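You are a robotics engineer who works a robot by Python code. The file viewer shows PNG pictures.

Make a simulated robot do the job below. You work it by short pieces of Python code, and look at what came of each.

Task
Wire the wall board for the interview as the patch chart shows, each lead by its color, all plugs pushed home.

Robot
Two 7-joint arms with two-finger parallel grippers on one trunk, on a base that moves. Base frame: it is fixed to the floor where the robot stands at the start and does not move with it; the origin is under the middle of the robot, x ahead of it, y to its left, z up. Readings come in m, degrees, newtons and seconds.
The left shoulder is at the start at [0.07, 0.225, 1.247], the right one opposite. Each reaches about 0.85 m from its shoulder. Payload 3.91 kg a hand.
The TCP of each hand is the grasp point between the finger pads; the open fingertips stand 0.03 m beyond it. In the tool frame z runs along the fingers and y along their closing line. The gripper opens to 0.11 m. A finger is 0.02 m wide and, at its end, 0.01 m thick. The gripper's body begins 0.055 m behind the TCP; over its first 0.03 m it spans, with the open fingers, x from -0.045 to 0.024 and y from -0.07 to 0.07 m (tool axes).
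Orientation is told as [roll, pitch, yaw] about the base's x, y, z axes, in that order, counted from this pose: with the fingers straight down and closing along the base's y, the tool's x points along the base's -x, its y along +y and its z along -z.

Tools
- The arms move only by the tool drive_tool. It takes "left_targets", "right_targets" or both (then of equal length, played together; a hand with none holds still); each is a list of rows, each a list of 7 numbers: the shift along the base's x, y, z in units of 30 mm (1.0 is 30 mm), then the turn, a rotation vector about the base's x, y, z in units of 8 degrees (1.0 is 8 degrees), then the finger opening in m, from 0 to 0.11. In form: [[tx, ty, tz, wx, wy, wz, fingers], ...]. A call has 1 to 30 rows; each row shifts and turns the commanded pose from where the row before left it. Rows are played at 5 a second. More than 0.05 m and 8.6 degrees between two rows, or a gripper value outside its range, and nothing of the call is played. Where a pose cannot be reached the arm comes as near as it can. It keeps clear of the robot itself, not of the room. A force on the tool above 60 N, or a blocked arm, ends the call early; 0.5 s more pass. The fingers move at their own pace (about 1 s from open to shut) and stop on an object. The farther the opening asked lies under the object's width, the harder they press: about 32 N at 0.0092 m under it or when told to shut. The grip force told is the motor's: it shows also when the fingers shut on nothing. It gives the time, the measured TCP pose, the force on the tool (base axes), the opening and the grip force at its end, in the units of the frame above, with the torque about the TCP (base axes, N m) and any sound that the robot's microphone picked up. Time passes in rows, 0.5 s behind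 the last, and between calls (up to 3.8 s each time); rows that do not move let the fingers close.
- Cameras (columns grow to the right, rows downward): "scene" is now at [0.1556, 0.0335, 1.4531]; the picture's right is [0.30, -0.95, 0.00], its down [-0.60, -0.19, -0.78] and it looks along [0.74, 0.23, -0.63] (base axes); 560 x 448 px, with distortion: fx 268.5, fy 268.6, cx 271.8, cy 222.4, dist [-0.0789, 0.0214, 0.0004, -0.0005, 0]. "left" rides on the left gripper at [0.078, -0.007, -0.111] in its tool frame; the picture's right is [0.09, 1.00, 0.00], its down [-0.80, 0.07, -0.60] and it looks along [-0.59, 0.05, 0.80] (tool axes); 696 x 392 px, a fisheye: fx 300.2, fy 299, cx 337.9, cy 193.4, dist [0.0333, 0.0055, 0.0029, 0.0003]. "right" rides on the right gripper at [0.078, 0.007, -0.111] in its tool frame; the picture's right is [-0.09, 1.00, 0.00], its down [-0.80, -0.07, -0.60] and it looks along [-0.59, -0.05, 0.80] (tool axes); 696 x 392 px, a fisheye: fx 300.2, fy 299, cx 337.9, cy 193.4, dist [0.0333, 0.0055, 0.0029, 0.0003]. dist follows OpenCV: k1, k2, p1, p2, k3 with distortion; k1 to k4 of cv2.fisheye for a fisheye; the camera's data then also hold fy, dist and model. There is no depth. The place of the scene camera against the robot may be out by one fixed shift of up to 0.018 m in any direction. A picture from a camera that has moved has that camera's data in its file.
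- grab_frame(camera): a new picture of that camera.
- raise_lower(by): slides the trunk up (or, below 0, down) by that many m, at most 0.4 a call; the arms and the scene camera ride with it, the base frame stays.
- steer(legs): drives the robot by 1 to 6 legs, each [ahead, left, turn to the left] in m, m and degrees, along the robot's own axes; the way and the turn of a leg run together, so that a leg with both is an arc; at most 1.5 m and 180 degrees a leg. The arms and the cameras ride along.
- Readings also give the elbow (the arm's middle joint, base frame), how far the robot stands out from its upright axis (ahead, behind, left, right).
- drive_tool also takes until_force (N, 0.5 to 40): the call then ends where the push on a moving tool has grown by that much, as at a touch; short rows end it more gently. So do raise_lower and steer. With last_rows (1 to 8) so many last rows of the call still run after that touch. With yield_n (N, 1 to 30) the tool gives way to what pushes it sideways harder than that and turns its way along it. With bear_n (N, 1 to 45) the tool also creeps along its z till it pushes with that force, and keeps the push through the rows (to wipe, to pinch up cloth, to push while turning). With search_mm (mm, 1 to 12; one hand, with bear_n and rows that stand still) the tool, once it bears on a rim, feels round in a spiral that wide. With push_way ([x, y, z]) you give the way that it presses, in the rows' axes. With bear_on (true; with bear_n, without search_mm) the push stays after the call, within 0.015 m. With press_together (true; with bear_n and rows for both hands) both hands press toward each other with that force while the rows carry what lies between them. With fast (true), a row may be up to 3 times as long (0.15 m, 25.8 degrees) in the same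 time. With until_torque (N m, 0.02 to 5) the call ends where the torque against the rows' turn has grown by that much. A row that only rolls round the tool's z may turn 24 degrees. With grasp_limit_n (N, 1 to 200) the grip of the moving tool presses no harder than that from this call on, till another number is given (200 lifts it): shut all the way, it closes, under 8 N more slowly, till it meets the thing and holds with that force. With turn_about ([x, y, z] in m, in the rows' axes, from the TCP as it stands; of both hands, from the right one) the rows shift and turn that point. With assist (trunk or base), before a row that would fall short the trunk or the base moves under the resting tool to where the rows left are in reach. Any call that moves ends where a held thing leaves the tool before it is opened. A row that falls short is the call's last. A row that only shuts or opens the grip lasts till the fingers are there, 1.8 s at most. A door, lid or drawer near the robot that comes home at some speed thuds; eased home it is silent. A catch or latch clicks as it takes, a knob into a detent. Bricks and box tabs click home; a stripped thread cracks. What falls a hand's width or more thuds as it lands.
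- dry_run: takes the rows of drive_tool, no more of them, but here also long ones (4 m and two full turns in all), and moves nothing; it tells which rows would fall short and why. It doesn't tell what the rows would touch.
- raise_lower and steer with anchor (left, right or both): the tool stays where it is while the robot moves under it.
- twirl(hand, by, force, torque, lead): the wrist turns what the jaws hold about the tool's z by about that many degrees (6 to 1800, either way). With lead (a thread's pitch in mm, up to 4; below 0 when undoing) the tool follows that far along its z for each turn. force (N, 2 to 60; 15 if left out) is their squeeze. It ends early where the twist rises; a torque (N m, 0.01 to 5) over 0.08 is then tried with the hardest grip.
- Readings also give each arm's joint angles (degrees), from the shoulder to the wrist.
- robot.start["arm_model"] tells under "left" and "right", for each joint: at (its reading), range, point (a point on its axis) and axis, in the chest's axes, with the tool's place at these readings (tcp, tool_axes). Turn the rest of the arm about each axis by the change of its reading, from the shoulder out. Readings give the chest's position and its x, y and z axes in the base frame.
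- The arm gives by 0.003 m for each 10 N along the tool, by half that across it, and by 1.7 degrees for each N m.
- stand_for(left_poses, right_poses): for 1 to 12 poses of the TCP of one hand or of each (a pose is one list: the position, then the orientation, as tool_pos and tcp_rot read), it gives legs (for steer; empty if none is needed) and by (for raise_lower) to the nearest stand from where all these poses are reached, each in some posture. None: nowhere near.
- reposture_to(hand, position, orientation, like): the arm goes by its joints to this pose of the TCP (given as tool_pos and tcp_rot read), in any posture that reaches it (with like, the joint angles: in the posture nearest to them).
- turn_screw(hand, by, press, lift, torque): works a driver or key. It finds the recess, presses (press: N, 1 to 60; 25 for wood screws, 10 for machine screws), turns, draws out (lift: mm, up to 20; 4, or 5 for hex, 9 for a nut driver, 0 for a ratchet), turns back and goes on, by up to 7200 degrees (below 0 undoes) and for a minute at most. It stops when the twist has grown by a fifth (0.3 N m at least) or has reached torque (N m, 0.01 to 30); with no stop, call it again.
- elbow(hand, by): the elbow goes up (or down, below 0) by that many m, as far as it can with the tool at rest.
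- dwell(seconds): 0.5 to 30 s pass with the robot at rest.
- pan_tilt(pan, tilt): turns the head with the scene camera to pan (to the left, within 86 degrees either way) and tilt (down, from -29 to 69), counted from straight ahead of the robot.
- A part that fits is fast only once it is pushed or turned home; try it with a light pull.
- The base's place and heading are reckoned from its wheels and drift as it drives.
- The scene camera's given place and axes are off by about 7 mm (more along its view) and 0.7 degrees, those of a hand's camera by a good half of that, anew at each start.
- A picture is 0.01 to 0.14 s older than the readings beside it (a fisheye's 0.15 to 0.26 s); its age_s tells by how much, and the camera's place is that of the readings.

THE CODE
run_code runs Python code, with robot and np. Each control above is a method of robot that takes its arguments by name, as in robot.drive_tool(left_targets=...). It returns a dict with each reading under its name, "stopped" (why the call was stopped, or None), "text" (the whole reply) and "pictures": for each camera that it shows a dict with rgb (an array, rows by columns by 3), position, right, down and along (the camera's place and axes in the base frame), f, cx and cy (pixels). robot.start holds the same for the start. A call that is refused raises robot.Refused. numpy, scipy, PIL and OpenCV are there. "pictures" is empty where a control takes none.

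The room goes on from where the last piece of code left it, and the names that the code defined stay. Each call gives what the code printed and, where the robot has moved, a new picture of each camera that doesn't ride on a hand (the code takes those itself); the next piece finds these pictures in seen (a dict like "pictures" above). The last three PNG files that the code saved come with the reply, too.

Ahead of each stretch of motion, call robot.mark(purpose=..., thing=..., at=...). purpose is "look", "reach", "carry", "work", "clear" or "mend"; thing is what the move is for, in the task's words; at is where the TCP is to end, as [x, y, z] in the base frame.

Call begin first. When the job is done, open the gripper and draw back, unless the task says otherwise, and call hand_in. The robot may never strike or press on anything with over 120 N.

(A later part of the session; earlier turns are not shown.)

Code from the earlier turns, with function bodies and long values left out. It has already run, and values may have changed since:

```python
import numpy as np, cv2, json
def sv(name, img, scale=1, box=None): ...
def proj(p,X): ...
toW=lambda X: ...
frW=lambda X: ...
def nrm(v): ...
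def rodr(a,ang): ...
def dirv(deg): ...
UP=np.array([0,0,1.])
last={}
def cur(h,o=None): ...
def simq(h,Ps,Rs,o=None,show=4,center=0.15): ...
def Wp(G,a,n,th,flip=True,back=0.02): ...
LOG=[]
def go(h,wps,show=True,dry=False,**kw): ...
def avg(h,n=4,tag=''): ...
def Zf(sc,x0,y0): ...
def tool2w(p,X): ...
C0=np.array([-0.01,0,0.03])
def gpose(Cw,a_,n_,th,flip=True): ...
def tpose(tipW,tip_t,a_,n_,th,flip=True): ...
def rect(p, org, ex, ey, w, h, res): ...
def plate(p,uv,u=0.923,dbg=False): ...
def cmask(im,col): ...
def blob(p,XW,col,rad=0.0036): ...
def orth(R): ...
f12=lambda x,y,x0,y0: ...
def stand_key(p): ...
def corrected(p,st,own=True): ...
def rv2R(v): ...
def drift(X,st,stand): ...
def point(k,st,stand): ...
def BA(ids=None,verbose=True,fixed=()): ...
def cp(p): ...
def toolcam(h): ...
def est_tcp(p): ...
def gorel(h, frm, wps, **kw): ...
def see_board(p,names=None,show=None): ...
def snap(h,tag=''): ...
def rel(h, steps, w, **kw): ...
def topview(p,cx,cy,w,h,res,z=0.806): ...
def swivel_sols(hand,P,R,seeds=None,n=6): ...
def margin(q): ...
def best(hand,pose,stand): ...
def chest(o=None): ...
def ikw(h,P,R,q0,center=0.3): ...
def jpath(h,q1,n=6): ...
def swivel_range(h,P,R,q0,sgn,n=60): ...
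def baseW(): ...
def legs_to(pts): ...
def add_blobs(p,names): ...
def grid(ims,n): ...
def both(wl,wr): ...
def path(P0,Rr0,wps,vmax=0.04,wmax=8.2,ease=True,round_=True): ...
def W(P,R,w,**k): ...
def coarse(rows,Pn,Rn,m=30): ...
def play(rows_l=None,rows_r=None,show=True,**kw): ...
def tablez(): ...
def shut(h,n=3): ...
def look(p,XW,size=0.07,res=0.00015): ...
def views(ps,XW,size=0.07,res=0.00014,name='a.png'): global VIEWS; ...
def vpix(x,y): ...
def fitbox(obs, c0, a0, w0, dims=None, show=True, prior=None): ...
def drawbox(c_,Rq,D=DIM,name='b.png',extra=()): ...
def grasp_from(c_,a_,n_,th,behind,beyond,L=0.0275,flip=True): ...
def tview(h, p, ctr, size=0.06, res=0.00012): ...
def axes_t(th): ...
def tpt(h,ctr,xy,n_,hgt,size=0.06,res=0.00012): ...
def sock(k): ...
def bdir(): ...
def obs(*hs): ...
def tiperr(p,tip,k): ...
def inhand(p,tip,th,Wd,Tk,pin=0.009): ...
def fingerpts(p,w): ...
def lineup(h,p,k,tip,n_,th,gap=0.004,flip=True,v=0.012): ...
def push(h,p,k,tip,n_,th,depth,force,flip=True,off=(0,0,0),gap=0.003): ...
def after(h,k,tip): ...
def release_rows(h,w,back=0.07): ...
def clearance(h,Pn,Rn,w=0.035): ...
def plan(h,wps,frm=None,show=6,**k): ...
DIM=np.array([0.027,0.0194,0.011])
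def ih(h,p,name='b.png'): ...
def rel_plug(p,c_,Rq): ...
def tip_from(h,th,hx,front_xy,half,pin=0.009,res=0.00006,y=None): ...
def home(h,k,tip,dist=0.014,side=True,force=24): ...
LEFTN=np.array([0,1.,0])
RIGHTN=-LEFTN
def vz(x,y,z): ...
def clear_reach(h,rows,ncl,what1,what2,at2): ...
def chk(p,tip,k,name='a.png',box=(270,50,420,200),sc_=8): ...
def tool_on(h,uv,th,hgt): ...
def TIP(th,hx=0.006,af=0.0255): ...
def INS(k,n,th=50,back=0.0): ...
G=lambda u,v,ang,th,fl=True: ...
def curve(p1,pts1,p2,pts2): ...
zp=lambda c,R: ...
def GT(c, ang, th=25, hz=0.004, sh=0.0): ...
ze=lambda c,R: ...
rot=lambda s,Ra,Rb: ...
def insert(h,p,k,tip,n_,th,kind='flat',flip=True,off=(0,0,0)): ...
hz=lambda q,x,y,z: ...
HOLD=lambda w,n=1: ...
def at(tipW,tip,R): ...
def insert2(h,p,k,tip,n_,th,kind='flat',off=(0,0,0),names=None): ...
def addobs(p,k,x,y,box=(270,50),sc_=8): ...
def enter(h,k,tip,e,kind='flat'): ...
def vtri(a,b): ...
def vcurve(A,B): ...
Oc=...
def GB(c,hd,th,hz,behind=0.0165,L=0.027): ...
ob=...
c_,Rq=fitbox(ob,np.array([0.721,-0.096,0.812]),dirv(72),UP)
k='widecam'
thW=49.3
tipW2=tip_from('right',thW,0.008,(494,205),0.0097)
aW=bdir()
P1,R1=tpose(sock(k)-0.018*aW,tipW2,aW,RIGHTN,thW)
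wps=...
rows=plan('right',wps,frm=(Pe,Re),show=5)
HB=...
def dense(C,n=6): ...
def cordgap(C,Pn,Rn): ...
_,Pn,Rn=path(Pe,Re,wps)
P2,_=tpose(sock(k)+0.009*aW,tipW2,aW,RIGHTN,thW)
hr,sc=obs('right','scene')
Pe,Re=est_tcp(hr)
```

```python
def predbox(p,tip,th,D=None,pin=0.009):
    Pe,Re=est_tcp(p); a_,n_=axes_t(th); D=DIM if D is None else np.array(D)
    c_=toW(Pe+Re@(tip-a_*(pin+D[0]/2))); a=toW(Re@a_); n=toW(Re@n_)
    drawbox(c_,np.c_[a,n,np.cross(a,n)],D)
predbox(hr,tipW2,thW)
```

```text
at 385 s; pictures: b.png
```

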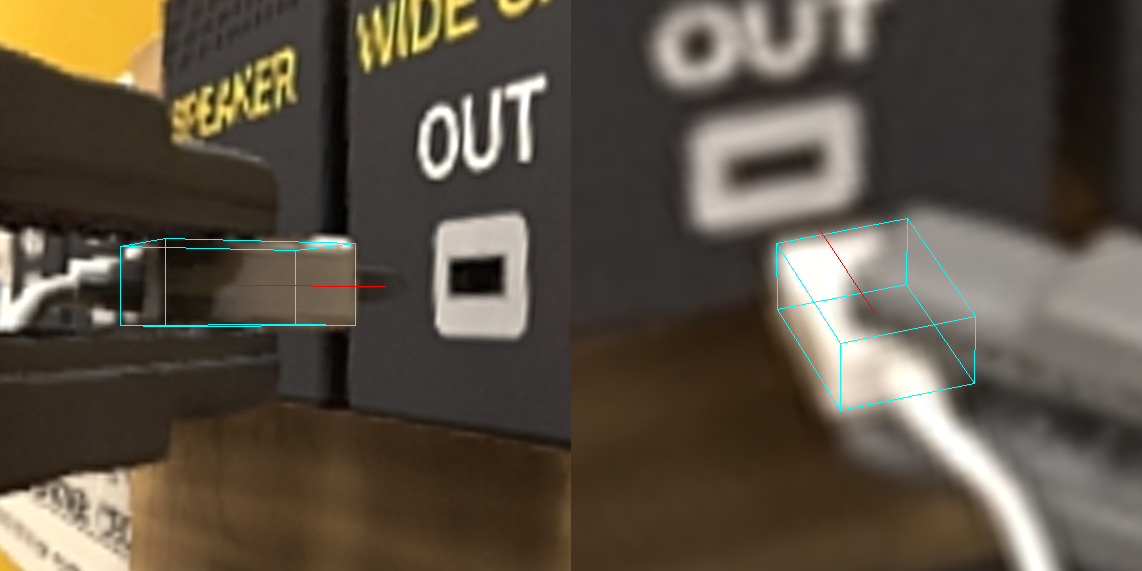

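```python
hr=insert2('right',hr,k,tipW2,RIGHTN,thW,kind='flat')
```

```text
lined up [-0.0058  0.0003 -0.0005]
t=387.5 stopped=stopped in row 8 (right hand): the force on the tool changed by as much as was asked; the commanded pose now lies on the row's line, as far along as the tool got
 right W=[ 0.8596 -0.2396  1.2154] rpy=[-90.4, -0.2, 144.7] F=[-1.3 -0.4 -1.1] M=[0.01 0.02 0.02] w=0.0104 g=32.5 q=[41, 72, -56, 116, 6, 2, -18]
 right joints allow a turn about the tool's z of: [230.0, -160.0] | stopped in row 8 (right hand): the force on the tool changed by as much as was asked; the commanded pose now lies on the row's line, as far along as the tool got
[]
tip err [ 0.0021 -0.0002  0.0007]
t=389.4 stopped=None
 right W=[ 0.8661 -0.239   1.2148] rpy=[-90.3, -0.3, 145.6] F=[-18.3  -1.3  -0.7] M=[-0.03  0.01  0.4 ] w=0.0104 g=32.1 q=[42, 70, -56, 114, 4, 4, -18]
 right joints allow a turn about the tool's z of: [230.0, -160.0] | heard: snap
t=390.3 stopped=None
 right W=[ 0.8658 -0.2395  1.2137] rpy=[-90.3, -0.2, 144.6] F=[5.  1.2 1.1] M=[0.02 0.03 0.  ] w=0.0104 g=32.6 q=[41, 72, -56, 116, 5, 2, -18]
 right joints allow a turn about the tool's z of: [230.0, -160.0]
['audio']
tip err [ 0.0083  0.0004 -0.0001]
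at 390 s; pictures: scene, b.png, a.png
```

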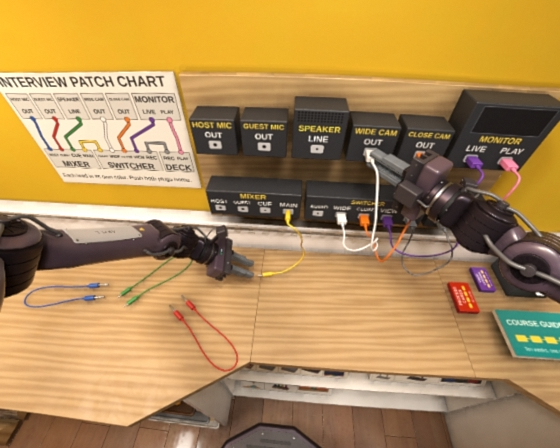

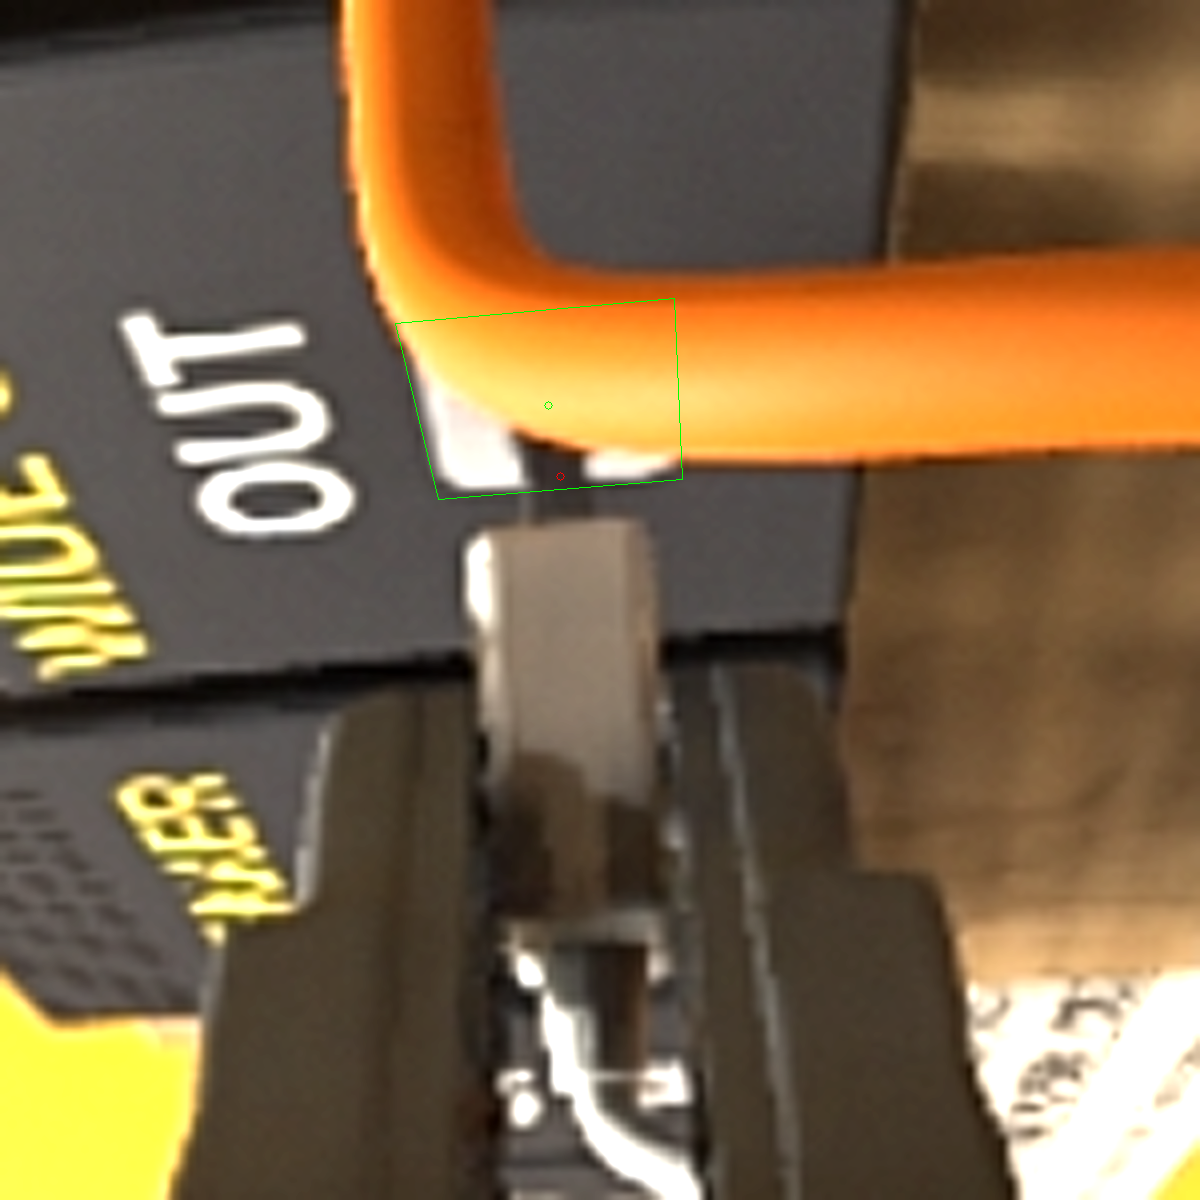

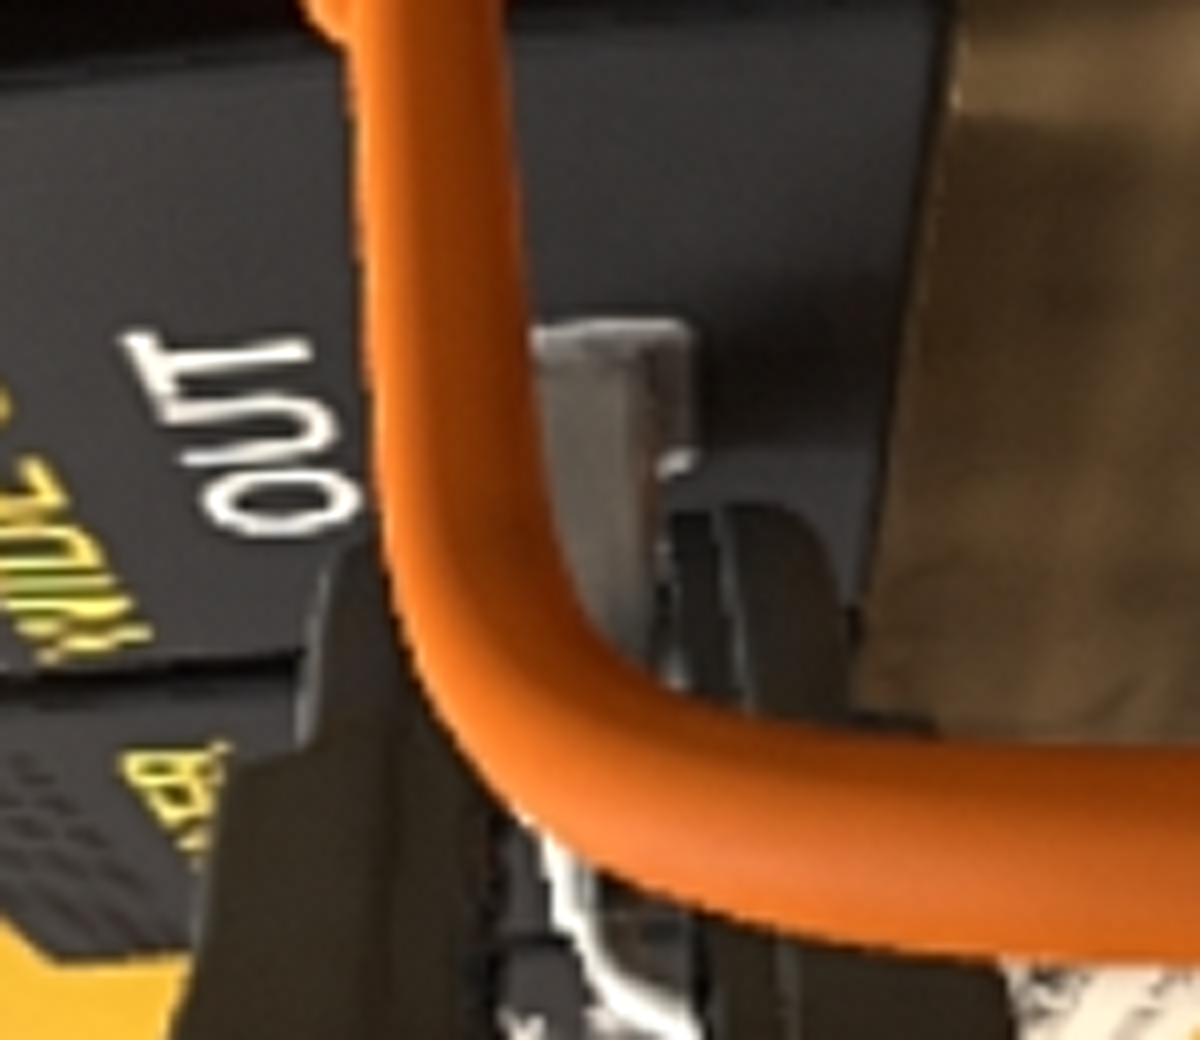

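```python
hl,sc=obs('left','scene')
views([cp(hl),cp(sc)],[0.862,-0.02,0.806],size=0.1,res=0.00015,name='a.png')
sv('b.png',sc['rgb'],5,(270,130,470,300))
```

```text
[[], ['host', 'guest', 'cue', 'audio', 'hostmic', 'guestmic', 'speaker']]
at 390 s; pictures: a.png, b.png
```

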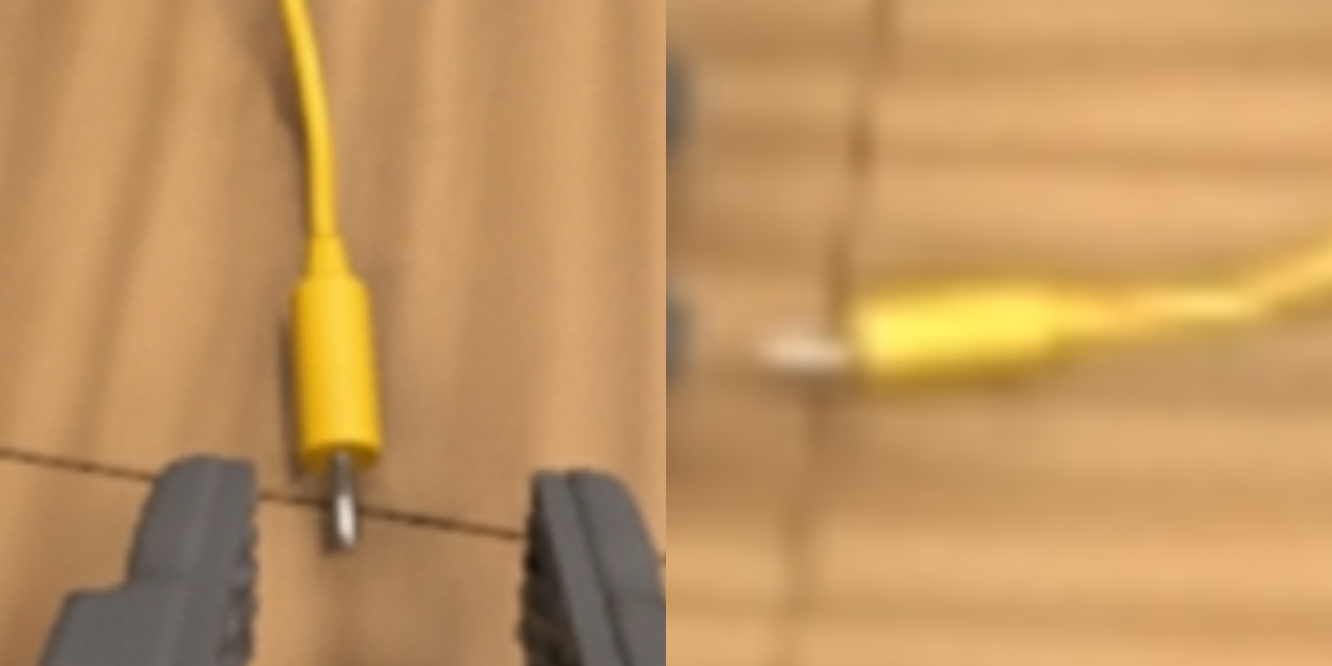

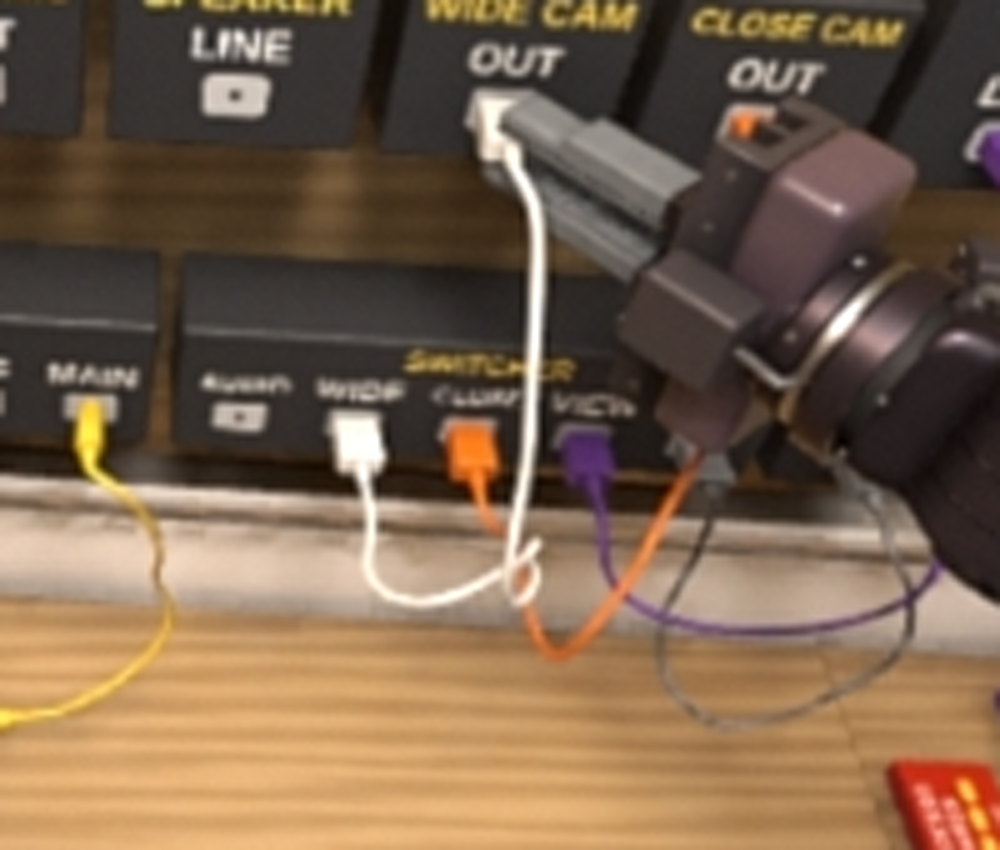

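```python
f1=vz(340,462,0.8058); r1=vz(331,288,0.8058); t1=vz(346,548,0.8058); print(f1,r1,t1,np.linalg.norm(f1-r1))
ax=nrm(t1-r1); hdB=np.degrees(np.arctan2(ax[1],ax[0])); cB=f1-ax*0.014; print(hdB,cB)
PB,RB=GT(cB,hdB-180,50,hz=0.0015,sh=-0.003)
rowsL=plan('left',[W(PB+frW(0.004*ax+np.array([0,0,0.012])),RB,0.026,v=0.016),W(PB,RB,0.026,v=0.006)],frm=est_tcp(hl),show=0)
Pc,Rc=cur('right'); _,Rw=G(0.72,-0.13,85,53)
wps=[W(Pc,Rc,0.03,n=3),W(Pc-0.035*Rc[:,2],Rc,0.03,v=0.018),W(Pc-0.10*Rc[:,2]+frW([-0.01,0.01,0]),Rc,0.03),W(frW([0.70,-0.31,1.13]),rot(0.4,Rc,Rw),0.03),W(frW([0.67,-0.25,0.96]),Rw,0.028)]
rowsR=plan('right',wps,show=5); _,Pn,Rn=path(Pc,Rc,wps); print(cordgap(Oc,Pn,Rn))
Wguess=np.array([[0.86,-0.22,1.215],[0.835,-0.222,1.2],[0.82,-0.222,1.12],[0.79,-0.225,1.03],[0.79,-0.2,0.97]]); print(cordgap(Wguess,Pn,Rn))
```

```text
[0.8572 0.0008 0.8058] [ 0.8637 -0.0279  0.8058] [0.8541 0.0136 0.8058] 0.029438956188547277
103.01612173913428 [ 0.8603 -0.0128  0.8058]
6 rows; every row is in reach
clear: body-board 0.033 (row 0), fingers-board 0.059, body-table 0.030, fingers-table 0.002
21 rows; every row is in reach
clear: body-board 0.049 (row 0), fingers-board 0.011, body-table 0.157, fingers-table 0.134
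0 [ 41  71 -55 115   5   3 -18] 0.0 elb [ 0.44 -0.58  1.24]
5 [ 32  78 -49 119   8   5 -17] 0.0 elb [ 0.41 -0.59  1.26]
10 [ 17  98 -54 123  27  30 -37] 0.0 elb [ 0.36 -0.6   1.35]
15 [ 12  91 -47 116  -1  45 -88] 0.0 elb [ 0.37 -0.6   1.32]
20 [  26   75  -54  110  -39   28 -140] 0.0 elb [ 0.4  -0.59  1.25]
21 [  30   73  -58  110  -41   22 -147] 0.0 elb [ 0.41 -0.58  1.24]
[0.012 0.012 0.012 0.012 0.018 0.019 0.051 0.058 0.06  0.061 0.063 0.067 0.071 0.07  0.068 0.068 0.068 0.07  0.061 0.052 0.049 0.053]
[0.008 0.008 0.008 0.008 0.008 0.015 0.033 0.06  0.07  0.08  0.088 0.096 0.102 0.101 0.093 0.086 0.08  0.078 0.08  0.084 0.088 0.082]
at 390 s; pictures: scene
```

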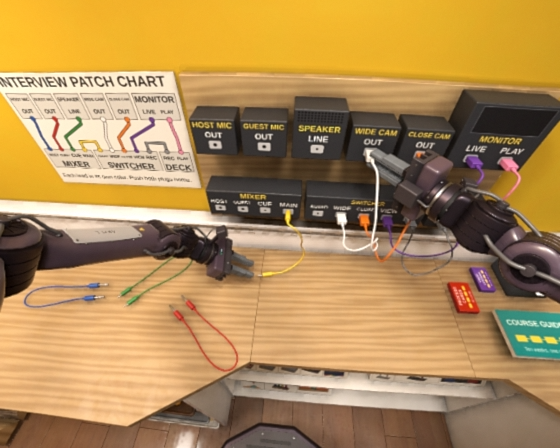

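```python
robot.mark(purpose='clear',thing='white plug in WIDE CAM OUT',at=list(map(float,Pn[7])))
o=play(rows_r=rowsR[:7])
hr=snap('right'); sv('a.png',hr['rgb'],2)
```

```text
t=393.4 stopped=None
 right W=[ 0.7747 -0.2959  1.2095] rpy=[-90.4, 1.5, 145.5] F=[ 0.1 -0.8  0.3] M=[ 0.01 -0.01  0.04] w=0.0300 g=0.1 q=[30, 96, -59, 128, 24, 11, -15]
 right joints allow a turn about the tool's z of: [180.0, -150.0]
at 393 s; pictures: scene, a.png
```

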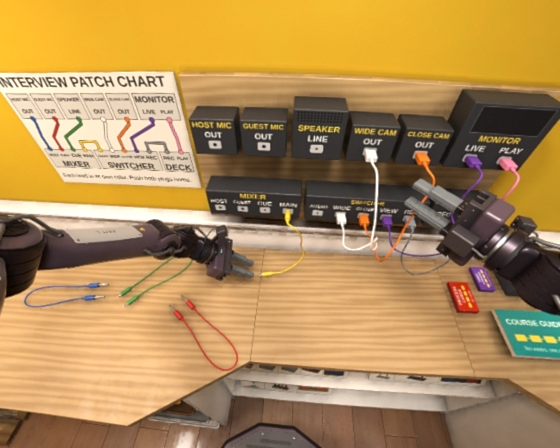

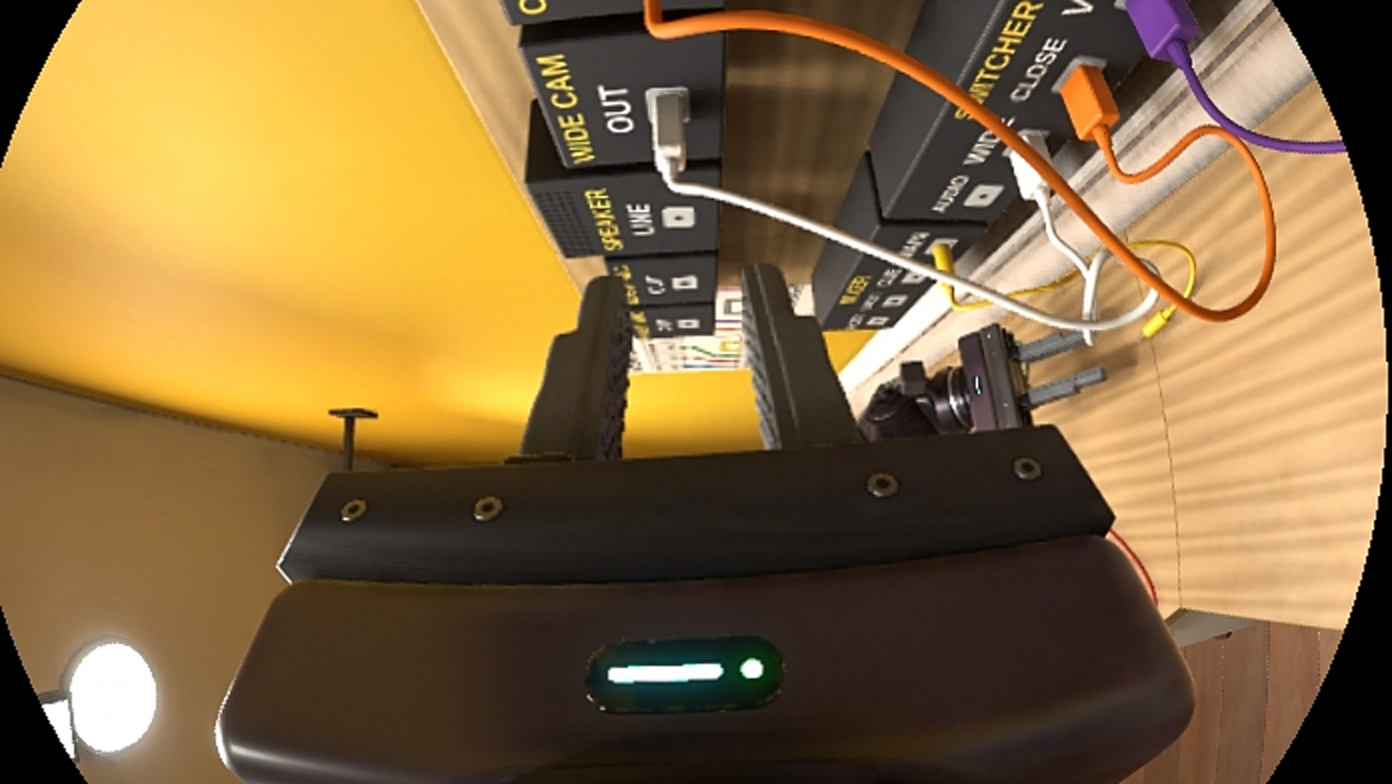

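```python
hr,sc=obs('right','scene')
views([cp(hr),cp(sc)],[0.82,-0.22,1.07],size=0.36,res=0.00045,name='a.png')
```

```text
[['audio', 'hostmic', 'speaker'], ['host', 'guest', 'audio', 'hostmic', 'guestmic', 'speaker']]
at 393 s; pictures: a.png
```

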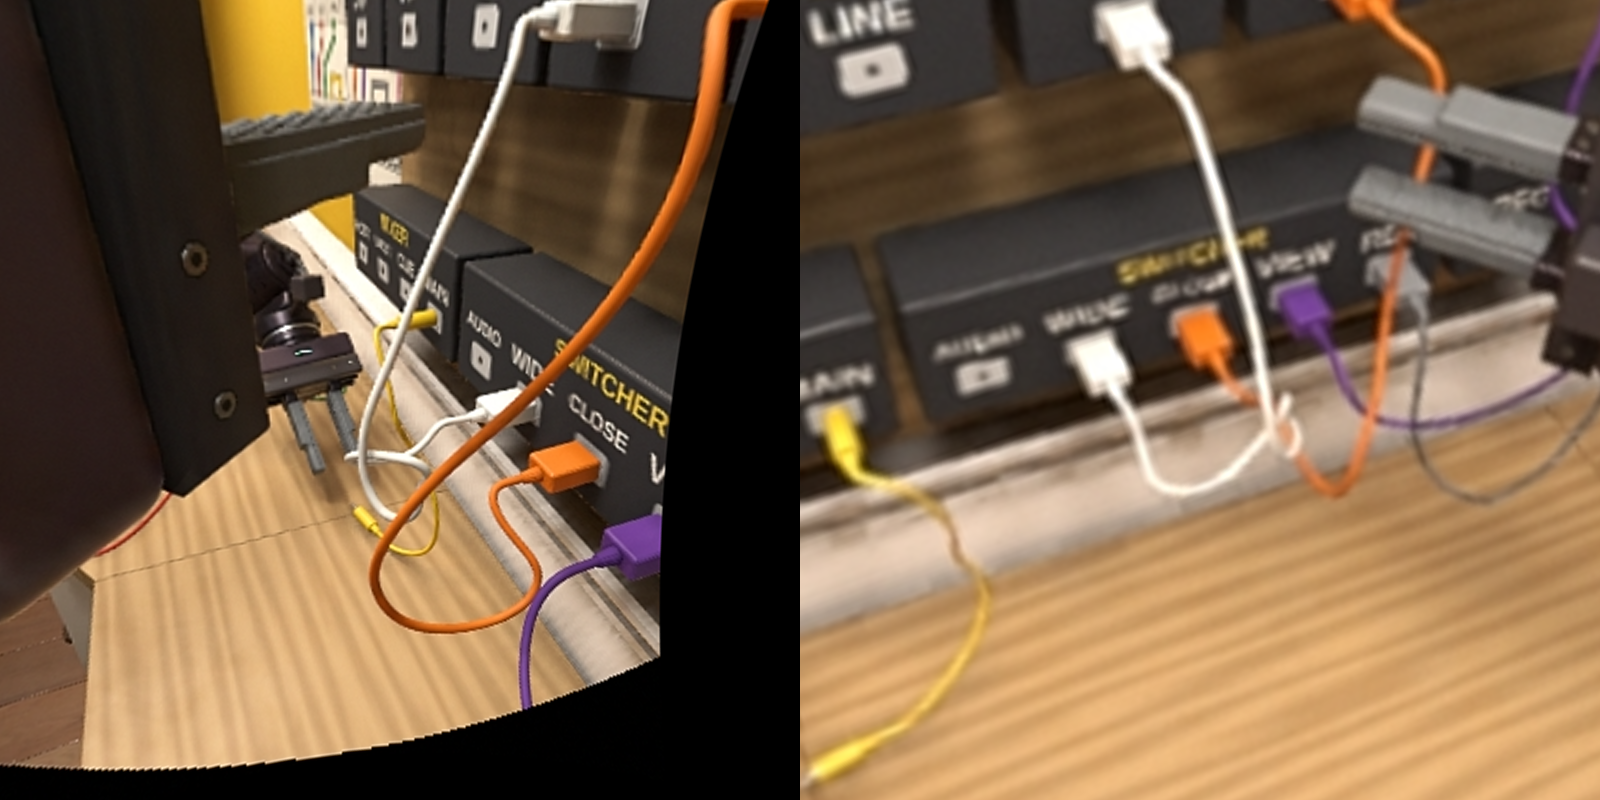

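```python
Wh1=vcurve([(523,25),(495,110),(455,210),(412,300),(378,385),(362,460),(372,505)],[(1150,65),(1185,100),(1215,190),(1240,280),(1258,360),(1270,420),(1280,445)])
Wh2=vcurve([(465,418),(435,430),(412,450),(375,452),(348,458)],[(1115,395),(1137,430),(1148,470),(1170,490),(1205,487),(1240,462)])
robot.mark(purpose='reach',thing='second yellow plug',at=list(map(float,PB)))
o=play(rows_l=rowsL+HOLD(0.026),rows_r=rowsR[7:])
hl,hr,sc=obs('left','right','scene')
views([cp(hl),cp(sc),cp(hr)],cB,size=0.09,res=0.00015,name='a.png')
```

```text
[338.  92.] [ 0.866 -0.22   1.212] 0.0
[371. 100.] [ 0.851 -0.231  1.187] 0.0
[417. 115.] [ 0.835 -0.237  1.156] 0.0
[462. 135.] [ 0.818 -0.24   1.125] 0.1
[506. 153.] [ 0.803 -0.242  1.093] 0.1
[546. 162.] [ 0.794 -0.247  1.062] 0.0
[571. 157.] [ 0.798 -0.253  1.045] 3.2
[523. 105.] [ 0.867 -0.195  1.034] 0.1
[530. 121.] [ 0.848 -0.197  1.032] 0.1
[541. 134.] [ 0.835 -0.198  1.023] 0.0
[542. 155.] [ 0.814 -0.199  1.028] 0.0
[545. 170.] [ 0.795 -0.218  1.042] 0.0
t=397.3 stopped=None
 left W=[0.854  0.0044 0.8279] rpy=[0.2, 49.9, 116.5] F=[ 0.2 -0.7 -0.3] M=[-0.01  0.01  0.01] w=0.0259 g=0.0 q=[66, 28, -116, 57, -5, 32, -120]
 right W=[ 0.6681 -0.2518  0.9611] rpy=[0.4, 53.0, -81.0] F=[ 0.6 -0.5  0.1] M=[ 0.01 -0.02 -0.01] w=0.0278 g=0.1 q=[30, 74, -59, 111, -40, 23, -147]
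 left joints allow a turn about the tool's z of: [80.0, -360.0] | right joints allow a turn about the tool's z of: [330.0, -20.0]
[[], [], ['host', 'guest', 'hostmic', 'guestmic', 'speaker']]
at 397 s; pictures: scene, a.png
```

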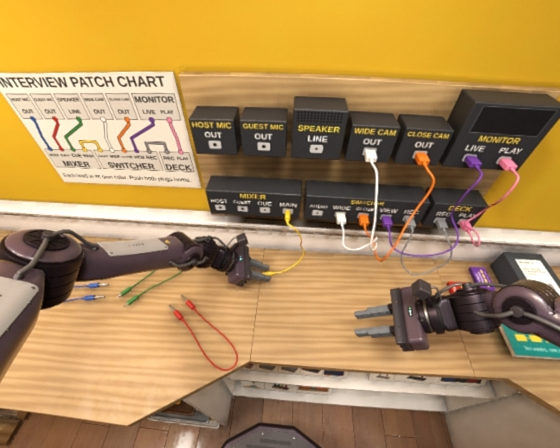

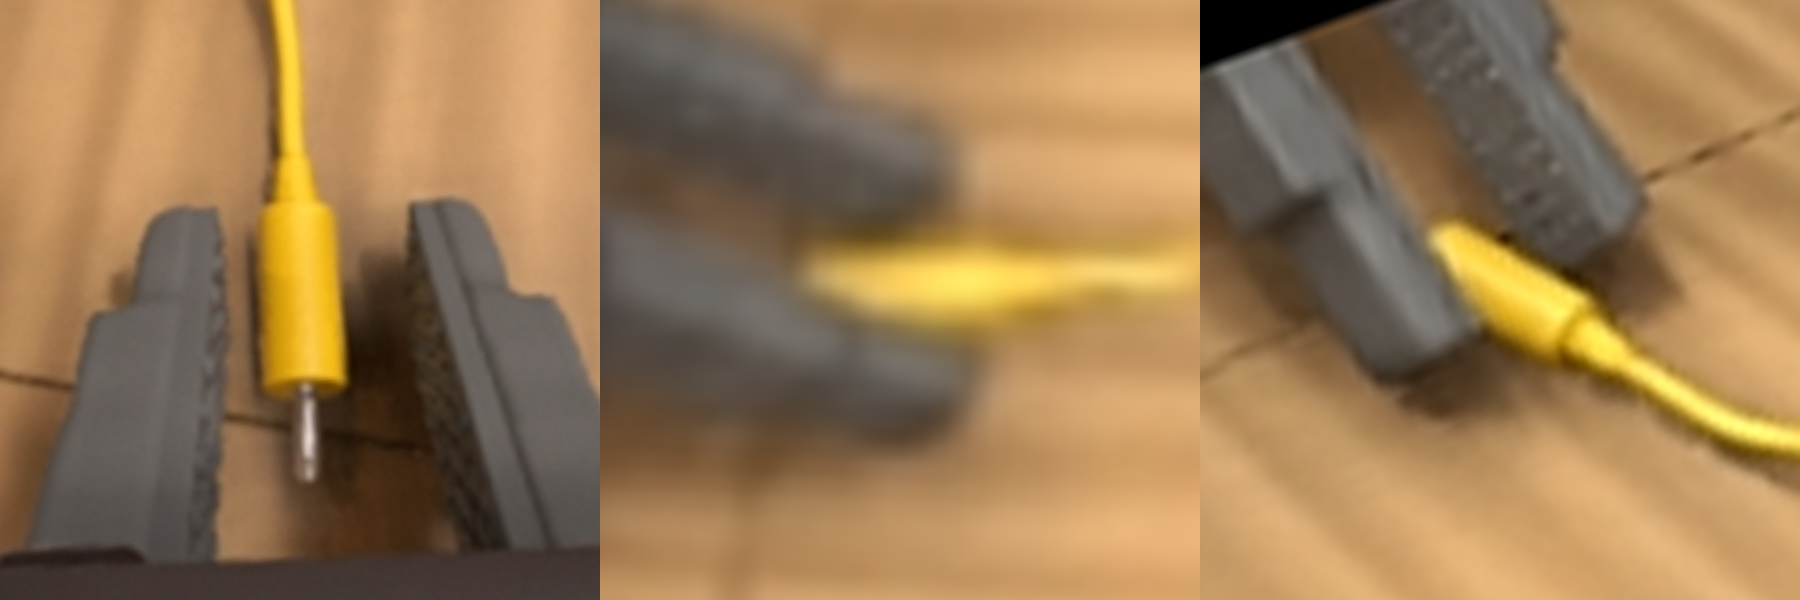

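```python
Pe,Re=est_tcp(hl); print('C0 z',toW(Pe+Re@C0)[2]-tablez())
o=play(rows_l=[[0,0,-0.001/0.03,0,0,0,0.0]]+HOLD(0.0,3))
hl=snap('left'); ih('left',hl)
Pc,Rc=cur('left')
Pd,Rd=GT(np.array([0.735,-0.06]),-112,50,hz=0.002,sh=-0.003)
Pm,Rm=GT(np.array([0.81,-0.03]),-88,50,hz=0.016)
Pn_,Rn_=GT(np.array([0.745,-0.056]),-109,50,hz=0.016)
rows=plan('left',[W(Pc+frW([-0.012,0,0.012]),Rc,0,v=0.02),W(Pm,Rm,0,v=0.03),W(Pn_,Rn_,0,v=0.03),W(Pd,Rd,0,v=0.012)],show=0)
if last['left_gripper_width' if 'left_gripper_width' in last else [k_ for k_ in last if k_.startswith('left') and 'open' in k_][0]]>0.008:
    robot.mark(purpose='carry',thing='second yellow plug, out from under the board for a regrip',at=list(map(float,Pd)))
    o=play(rows_l=rows)
hl,hr,sc=obs('left','right','scene')
views([cp(hl),cp(sc),cp(hr)],[0.76,-0.1,0.84],size=0.24,res=0.0004,name='a.png')
```

```text
C0 z 0.0012429519502017428
t=398.2 stopped=None
 left W=[0.8552 0.0036 0.8273] rpy=[0.2, 49.8, 116.6] F=[0.3 0.7 0.4] M=[-0.02 -0.03  0.05] w=0.0109 g=32.5 q=[66, 27, -117, 56, -5, 32, -120]
 left joints allow a turn about the tool's z of: [80.0, -360.0]
7 rows; every row is in reach
clear: body-board 0.037 (row 0), fingers-board 0.060, body-table 0.028, fingers-table 0.000
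Traceback (most recent call last):
  File "code219", line 9, in <module>
    if last['left_gripper_width' if 'left_gripper_width' in last else [k_ for k_ in last if k_.startswith('left') and 'open' in k_][0]]>0.008:
                                                                      ~~~~~~~~~~~~~~~~~~~~~~~~~~~~~~~~~~~~~~~~~~~~~~~~~~~~~~~~~~~~~^^^
IndexError: list index out of range
at 398 s; pictures: scene, b.png
```

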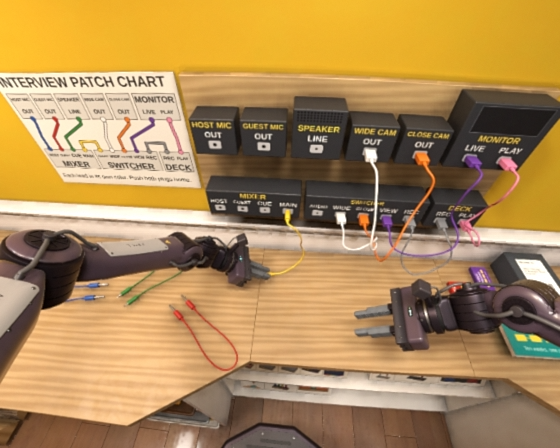

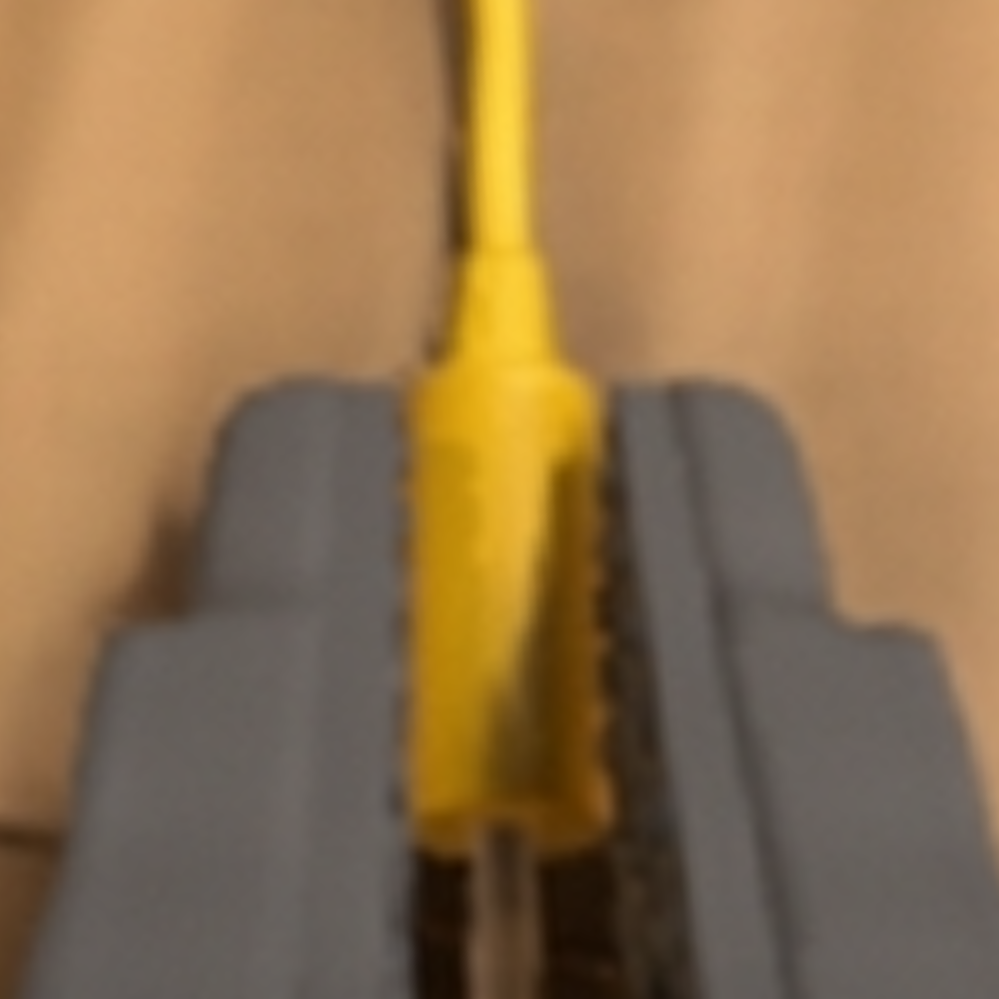

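```python
robot.mark(purpose='carry',thing='second yellow plug, out from under the board for a regrip',at=list(map(float,Pd)))
o=play(rows_l=rows)
hl,hr,sc=obs('left','right','scene')
views([cp(hl),cp(sc),cp(hr)],[0.76,-0.1,0.84],size=0.24,res=0.0004,name='a.png'); print([k_ for k_ in last if k_.startswith('left')])
```

```text
t=400.1 stopped=None
 left W=[ 0.7432 -0.045   0.8292] rpy=[-0.2, 50.2, 81.1] F=[ 0.4  0.4 -0.5] M=[-0.01  0.02  0.03] w=0.0109 g=32.0 q=[73, 21, -131, 63, -10, 46, -137]
 left joints allow a turn about the tool's z of: [50.0, -360.0]
[[], [], ['guest', 'cue', 'hostmic', 'guestmic', 'speaker']]
['left_tool_pos', 'left_tcp_rot', 'left_contact_force', 'left_moment', 'left_grip_width', 'left_gripper_force', 'left_joint angles', 'left_elbow', "left joints allow a turn about the tool's z of"]
at 400 s; pictures: scene, a.png
```

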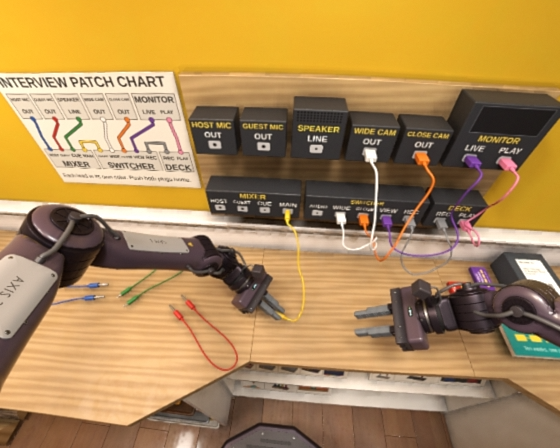

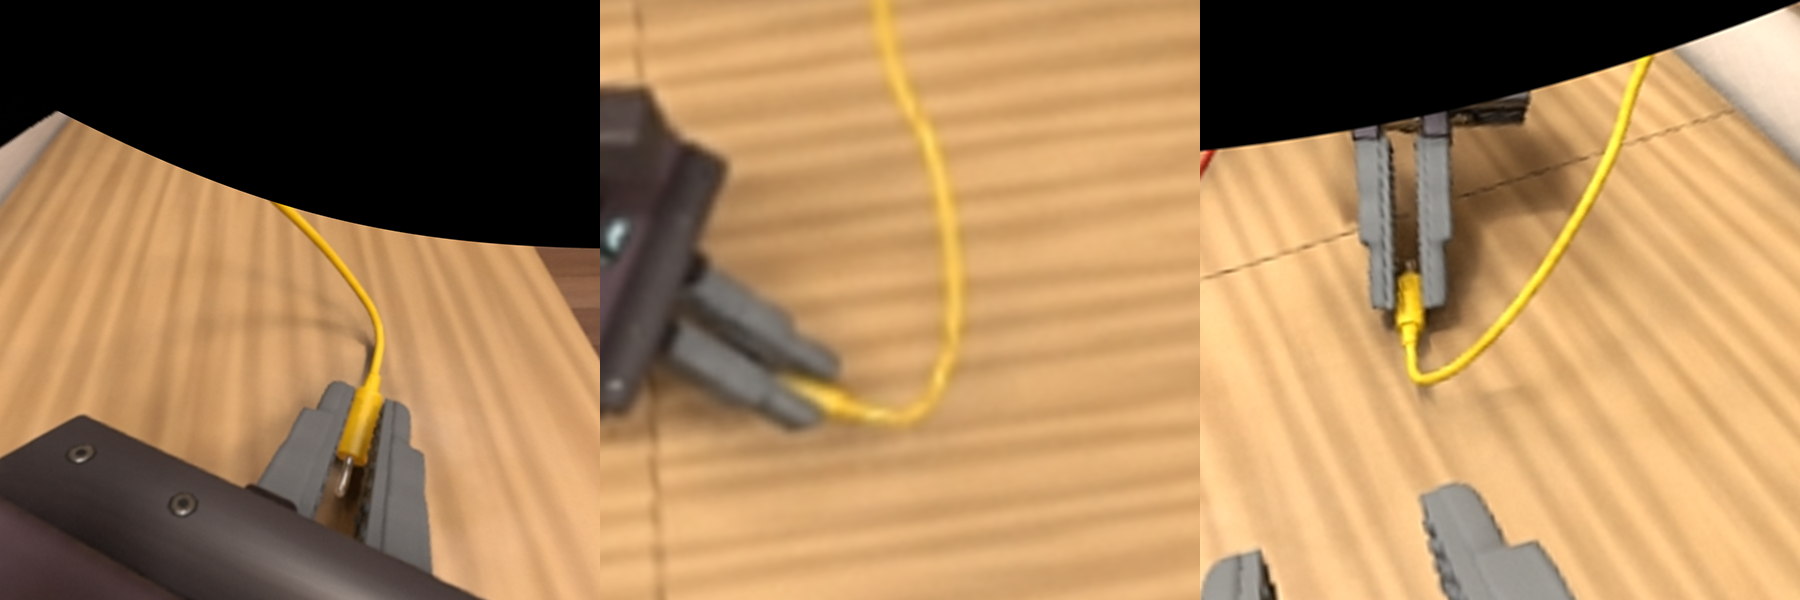

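```python
scs=[p for p in (LOG.values() if isinstance(LOG,dict) else LOG) if p['cam']=='scene' and p['stand']==3]
q=cp(scs[-6]); print(len(scs))
def top(q,u0,u1,v0,v1,res=0.0005,z=0.806,name='a.png'):
    global TOP
    us=np.arange(u1,u0,-res); vs=np.arange(v1,v0,-res); U,V=np.meshgrid(us,vs,indexing='ij'); X=np.stack([U,V,np.full_like(U,z)],-1)
    uv=proj(q,frW(X.reshape(-1,3))).reshape(*U.shape,2).astype(np.float32)
    im=cv2.remap(q['rgb'],uv[...,0],uv[...,1],cv2.INTER_CUBIC); TOP=X; sv(name,im)
top(q,0.5,0.96,-0.1,0.75)
```

```text
13
at 400 s; pictures: a.png
```

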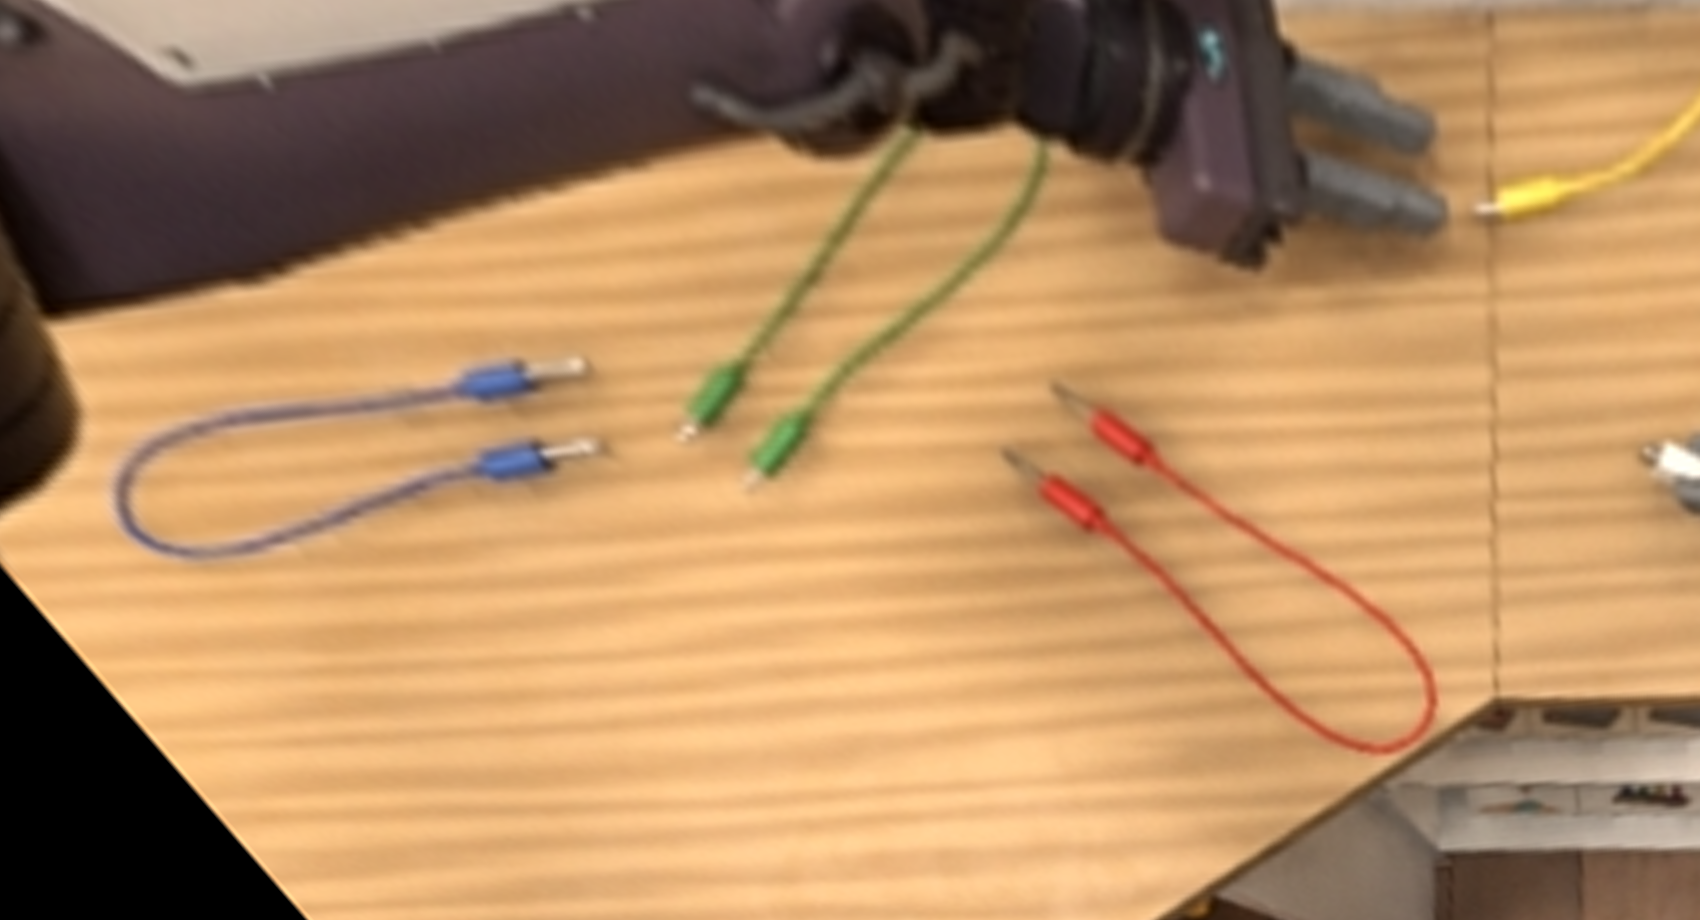

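```python
DOWN=np.array([0,0,-1.])
def HG(u,v,ang,th=53,z=0.83): return gpose(np.array([u,v,z]),DOWN,dirv(ang),th)
poses=[('left','Gt',GT(np.array([0.7365,0.36]),-36,35)),('left','Gd',GT(np.array([0.755,0.31]),-105,35)),('right','Gg',G(0.755,0.31,85,53)),('right','spk',INS('speaker',UP,55)),
 ('left','Gh',HG(0.8,-0.12,110)),('left','cue',INS('cue',LEFTN,55)),('right','Rg',G(0.741,0.189,52,53)),('right','gm',INS('guestmic',UP,55,0.02)),('left','Rh',HG(0.8,-0.01,110)),('left','guest',INS('guest',LEFTN,55)),
 ('left','Bg',G(0.73,0.4935,-82,53)),('left','hm',INS('hostmic',UP,55,0.02)),('left','Bh',HG(0.8,0.09,110)),('left','host',INS('host',LEFTN,55))]
for st in [(0.225,0.13,0,1.325),(0.225,0.13,0,1.28),(0.225,0.16,0,1.30),(0.225,0.10,0,1.28),(0.225,0.13,-8,1.3),(0.225,0.13,8,1.3)]:
    print(st,[(n,best(h,p,st)[0]) for h,n,p in poses])
print({k_:v for k_,v in last.items() if 'stand' in k_ or 'out' in k_})
```

```text
(0.225, 0.13, 0, 1.325) [('Gt', 52), ('Gd', 15), ('Gg', 18), ('spk', 23), ('Gh', -99), ('cue', 32), ('Rg', 49), ('gm', 26), ('Rh', 24), ('guest', 41), ('Bg', 12), ('hm', 23), ('Bh', 38), ('host', 49)]
(0.225, 0.13, 0, 1.28) [('Gt', 45), ('Gd', 19), ('Gg', 26), ('spk', 22), ('Gh', 2), ('cue', 35), ('Rg', 51), ('gm', 19), ('Rh', 28), ('guest', 44), ('Bg', 19), ('hm', 18), ('Bh', 35), ('host', 53)]
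(0.225, 0.16, 0, 1.3) [('Gt', 47), ('Gd', 20), ('Gg', 29), ('spk', 21), ('Gh', -99), ('cue', 29), ('Rg', 49), ('gm', 20), ('Rh', 21), ('guest', 38), ('Bg', 22), ('hm', 18), ('Bh', 37), ('host', 47)]
(0.225, 0.1, 0, 1.28) [('Gt', 47), ('Gd', 16), ('Gg', 20), ('spk', 22), ('Gh', 12), ('cue', 40), ('Rg', 49), ('gm', 20), ('Rh', 33), ('guest', 49), ('Bg', 17), ('hm', 19), ('Bh', 35), ('host', 53)]
(0.225, 0.13, -8, 1.3) [('Gt', 43), ('Gd', 16), ('Gg', 8), ('spk', 23), ('Gh', 18), ('cue', 44), ('Rg', 42), ('gm', 20), ('Rh', 39), ('guest', 53), ('Bg', 24), ('hm', 16), ('Bh', 38), ('host', 51)]
(0.225, 0.13, 8, 1.3) [('Gt', 53), ('Gd', 10), ('Gg', 37), ('spk', 21), ('Gh', -99), ('cue', 24), ('Rg', 49), ('gm', 19), ('Rh', 12), ('guest', 33), ('Bg', 11), ('hm', 13), ('Bh', 29), ('host', 41)]
{"left joints allow a turn about the tool's z of": [50.0, -360.0], 'stands out': [0.579, 0.265, 0.397, 0.582]}
at 400 s; pictures: none, as the robot has not moved
```

```python
Pc,Rc=cur('left')
_,Rw=GT(np.array([0.75,0.2]),-60,45)
Pw=frW([0.755,0.13,0.90])
rows=plan('left',[W(Pc,Rc,0.04,n=3),W(Pc-0.03*Rc[:,2]+[0,0,0.01],Rc,0.04,v=0.02),W(Pw,Rw,0.028,v=0.035)],show=0)
robot.mark(purpose='clear',thing='second yellow plug',at=list(map(float,Pw)))
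o=play(rows_l=rows)
hl,hr,sc=obs('left','right','scene')
views([cp(hl),cp(sc),cp(hr)],[0.75,-0.07,0.82],size=0.18,res=0.0003,name='a.png')
```

```text
12 rows; every row is in reach
clear: body-board 0.052 (row 5), fingers-board 0.146, body-table 0.030, fingers-table 0.002
t=404.1 stopped=None
 left W=[0.7536 0.132  0.9011] rpy=[-0.6, 44.9, 132.8] F=[-0.   1.1 -1. ] M=[ 0.    0.01 -0.01] w=0.0277 g=0.0 q=[77, 65, -120, 101, -9, 10, -120]
 left joints allow a turn about the tool's z of: [60.0, -300.0]
[[], [], ['host', 'guest', 'cue', 'hostmic', 'guestmic', 'speaker']]
at 404 s; pictures: scene, a.png
```

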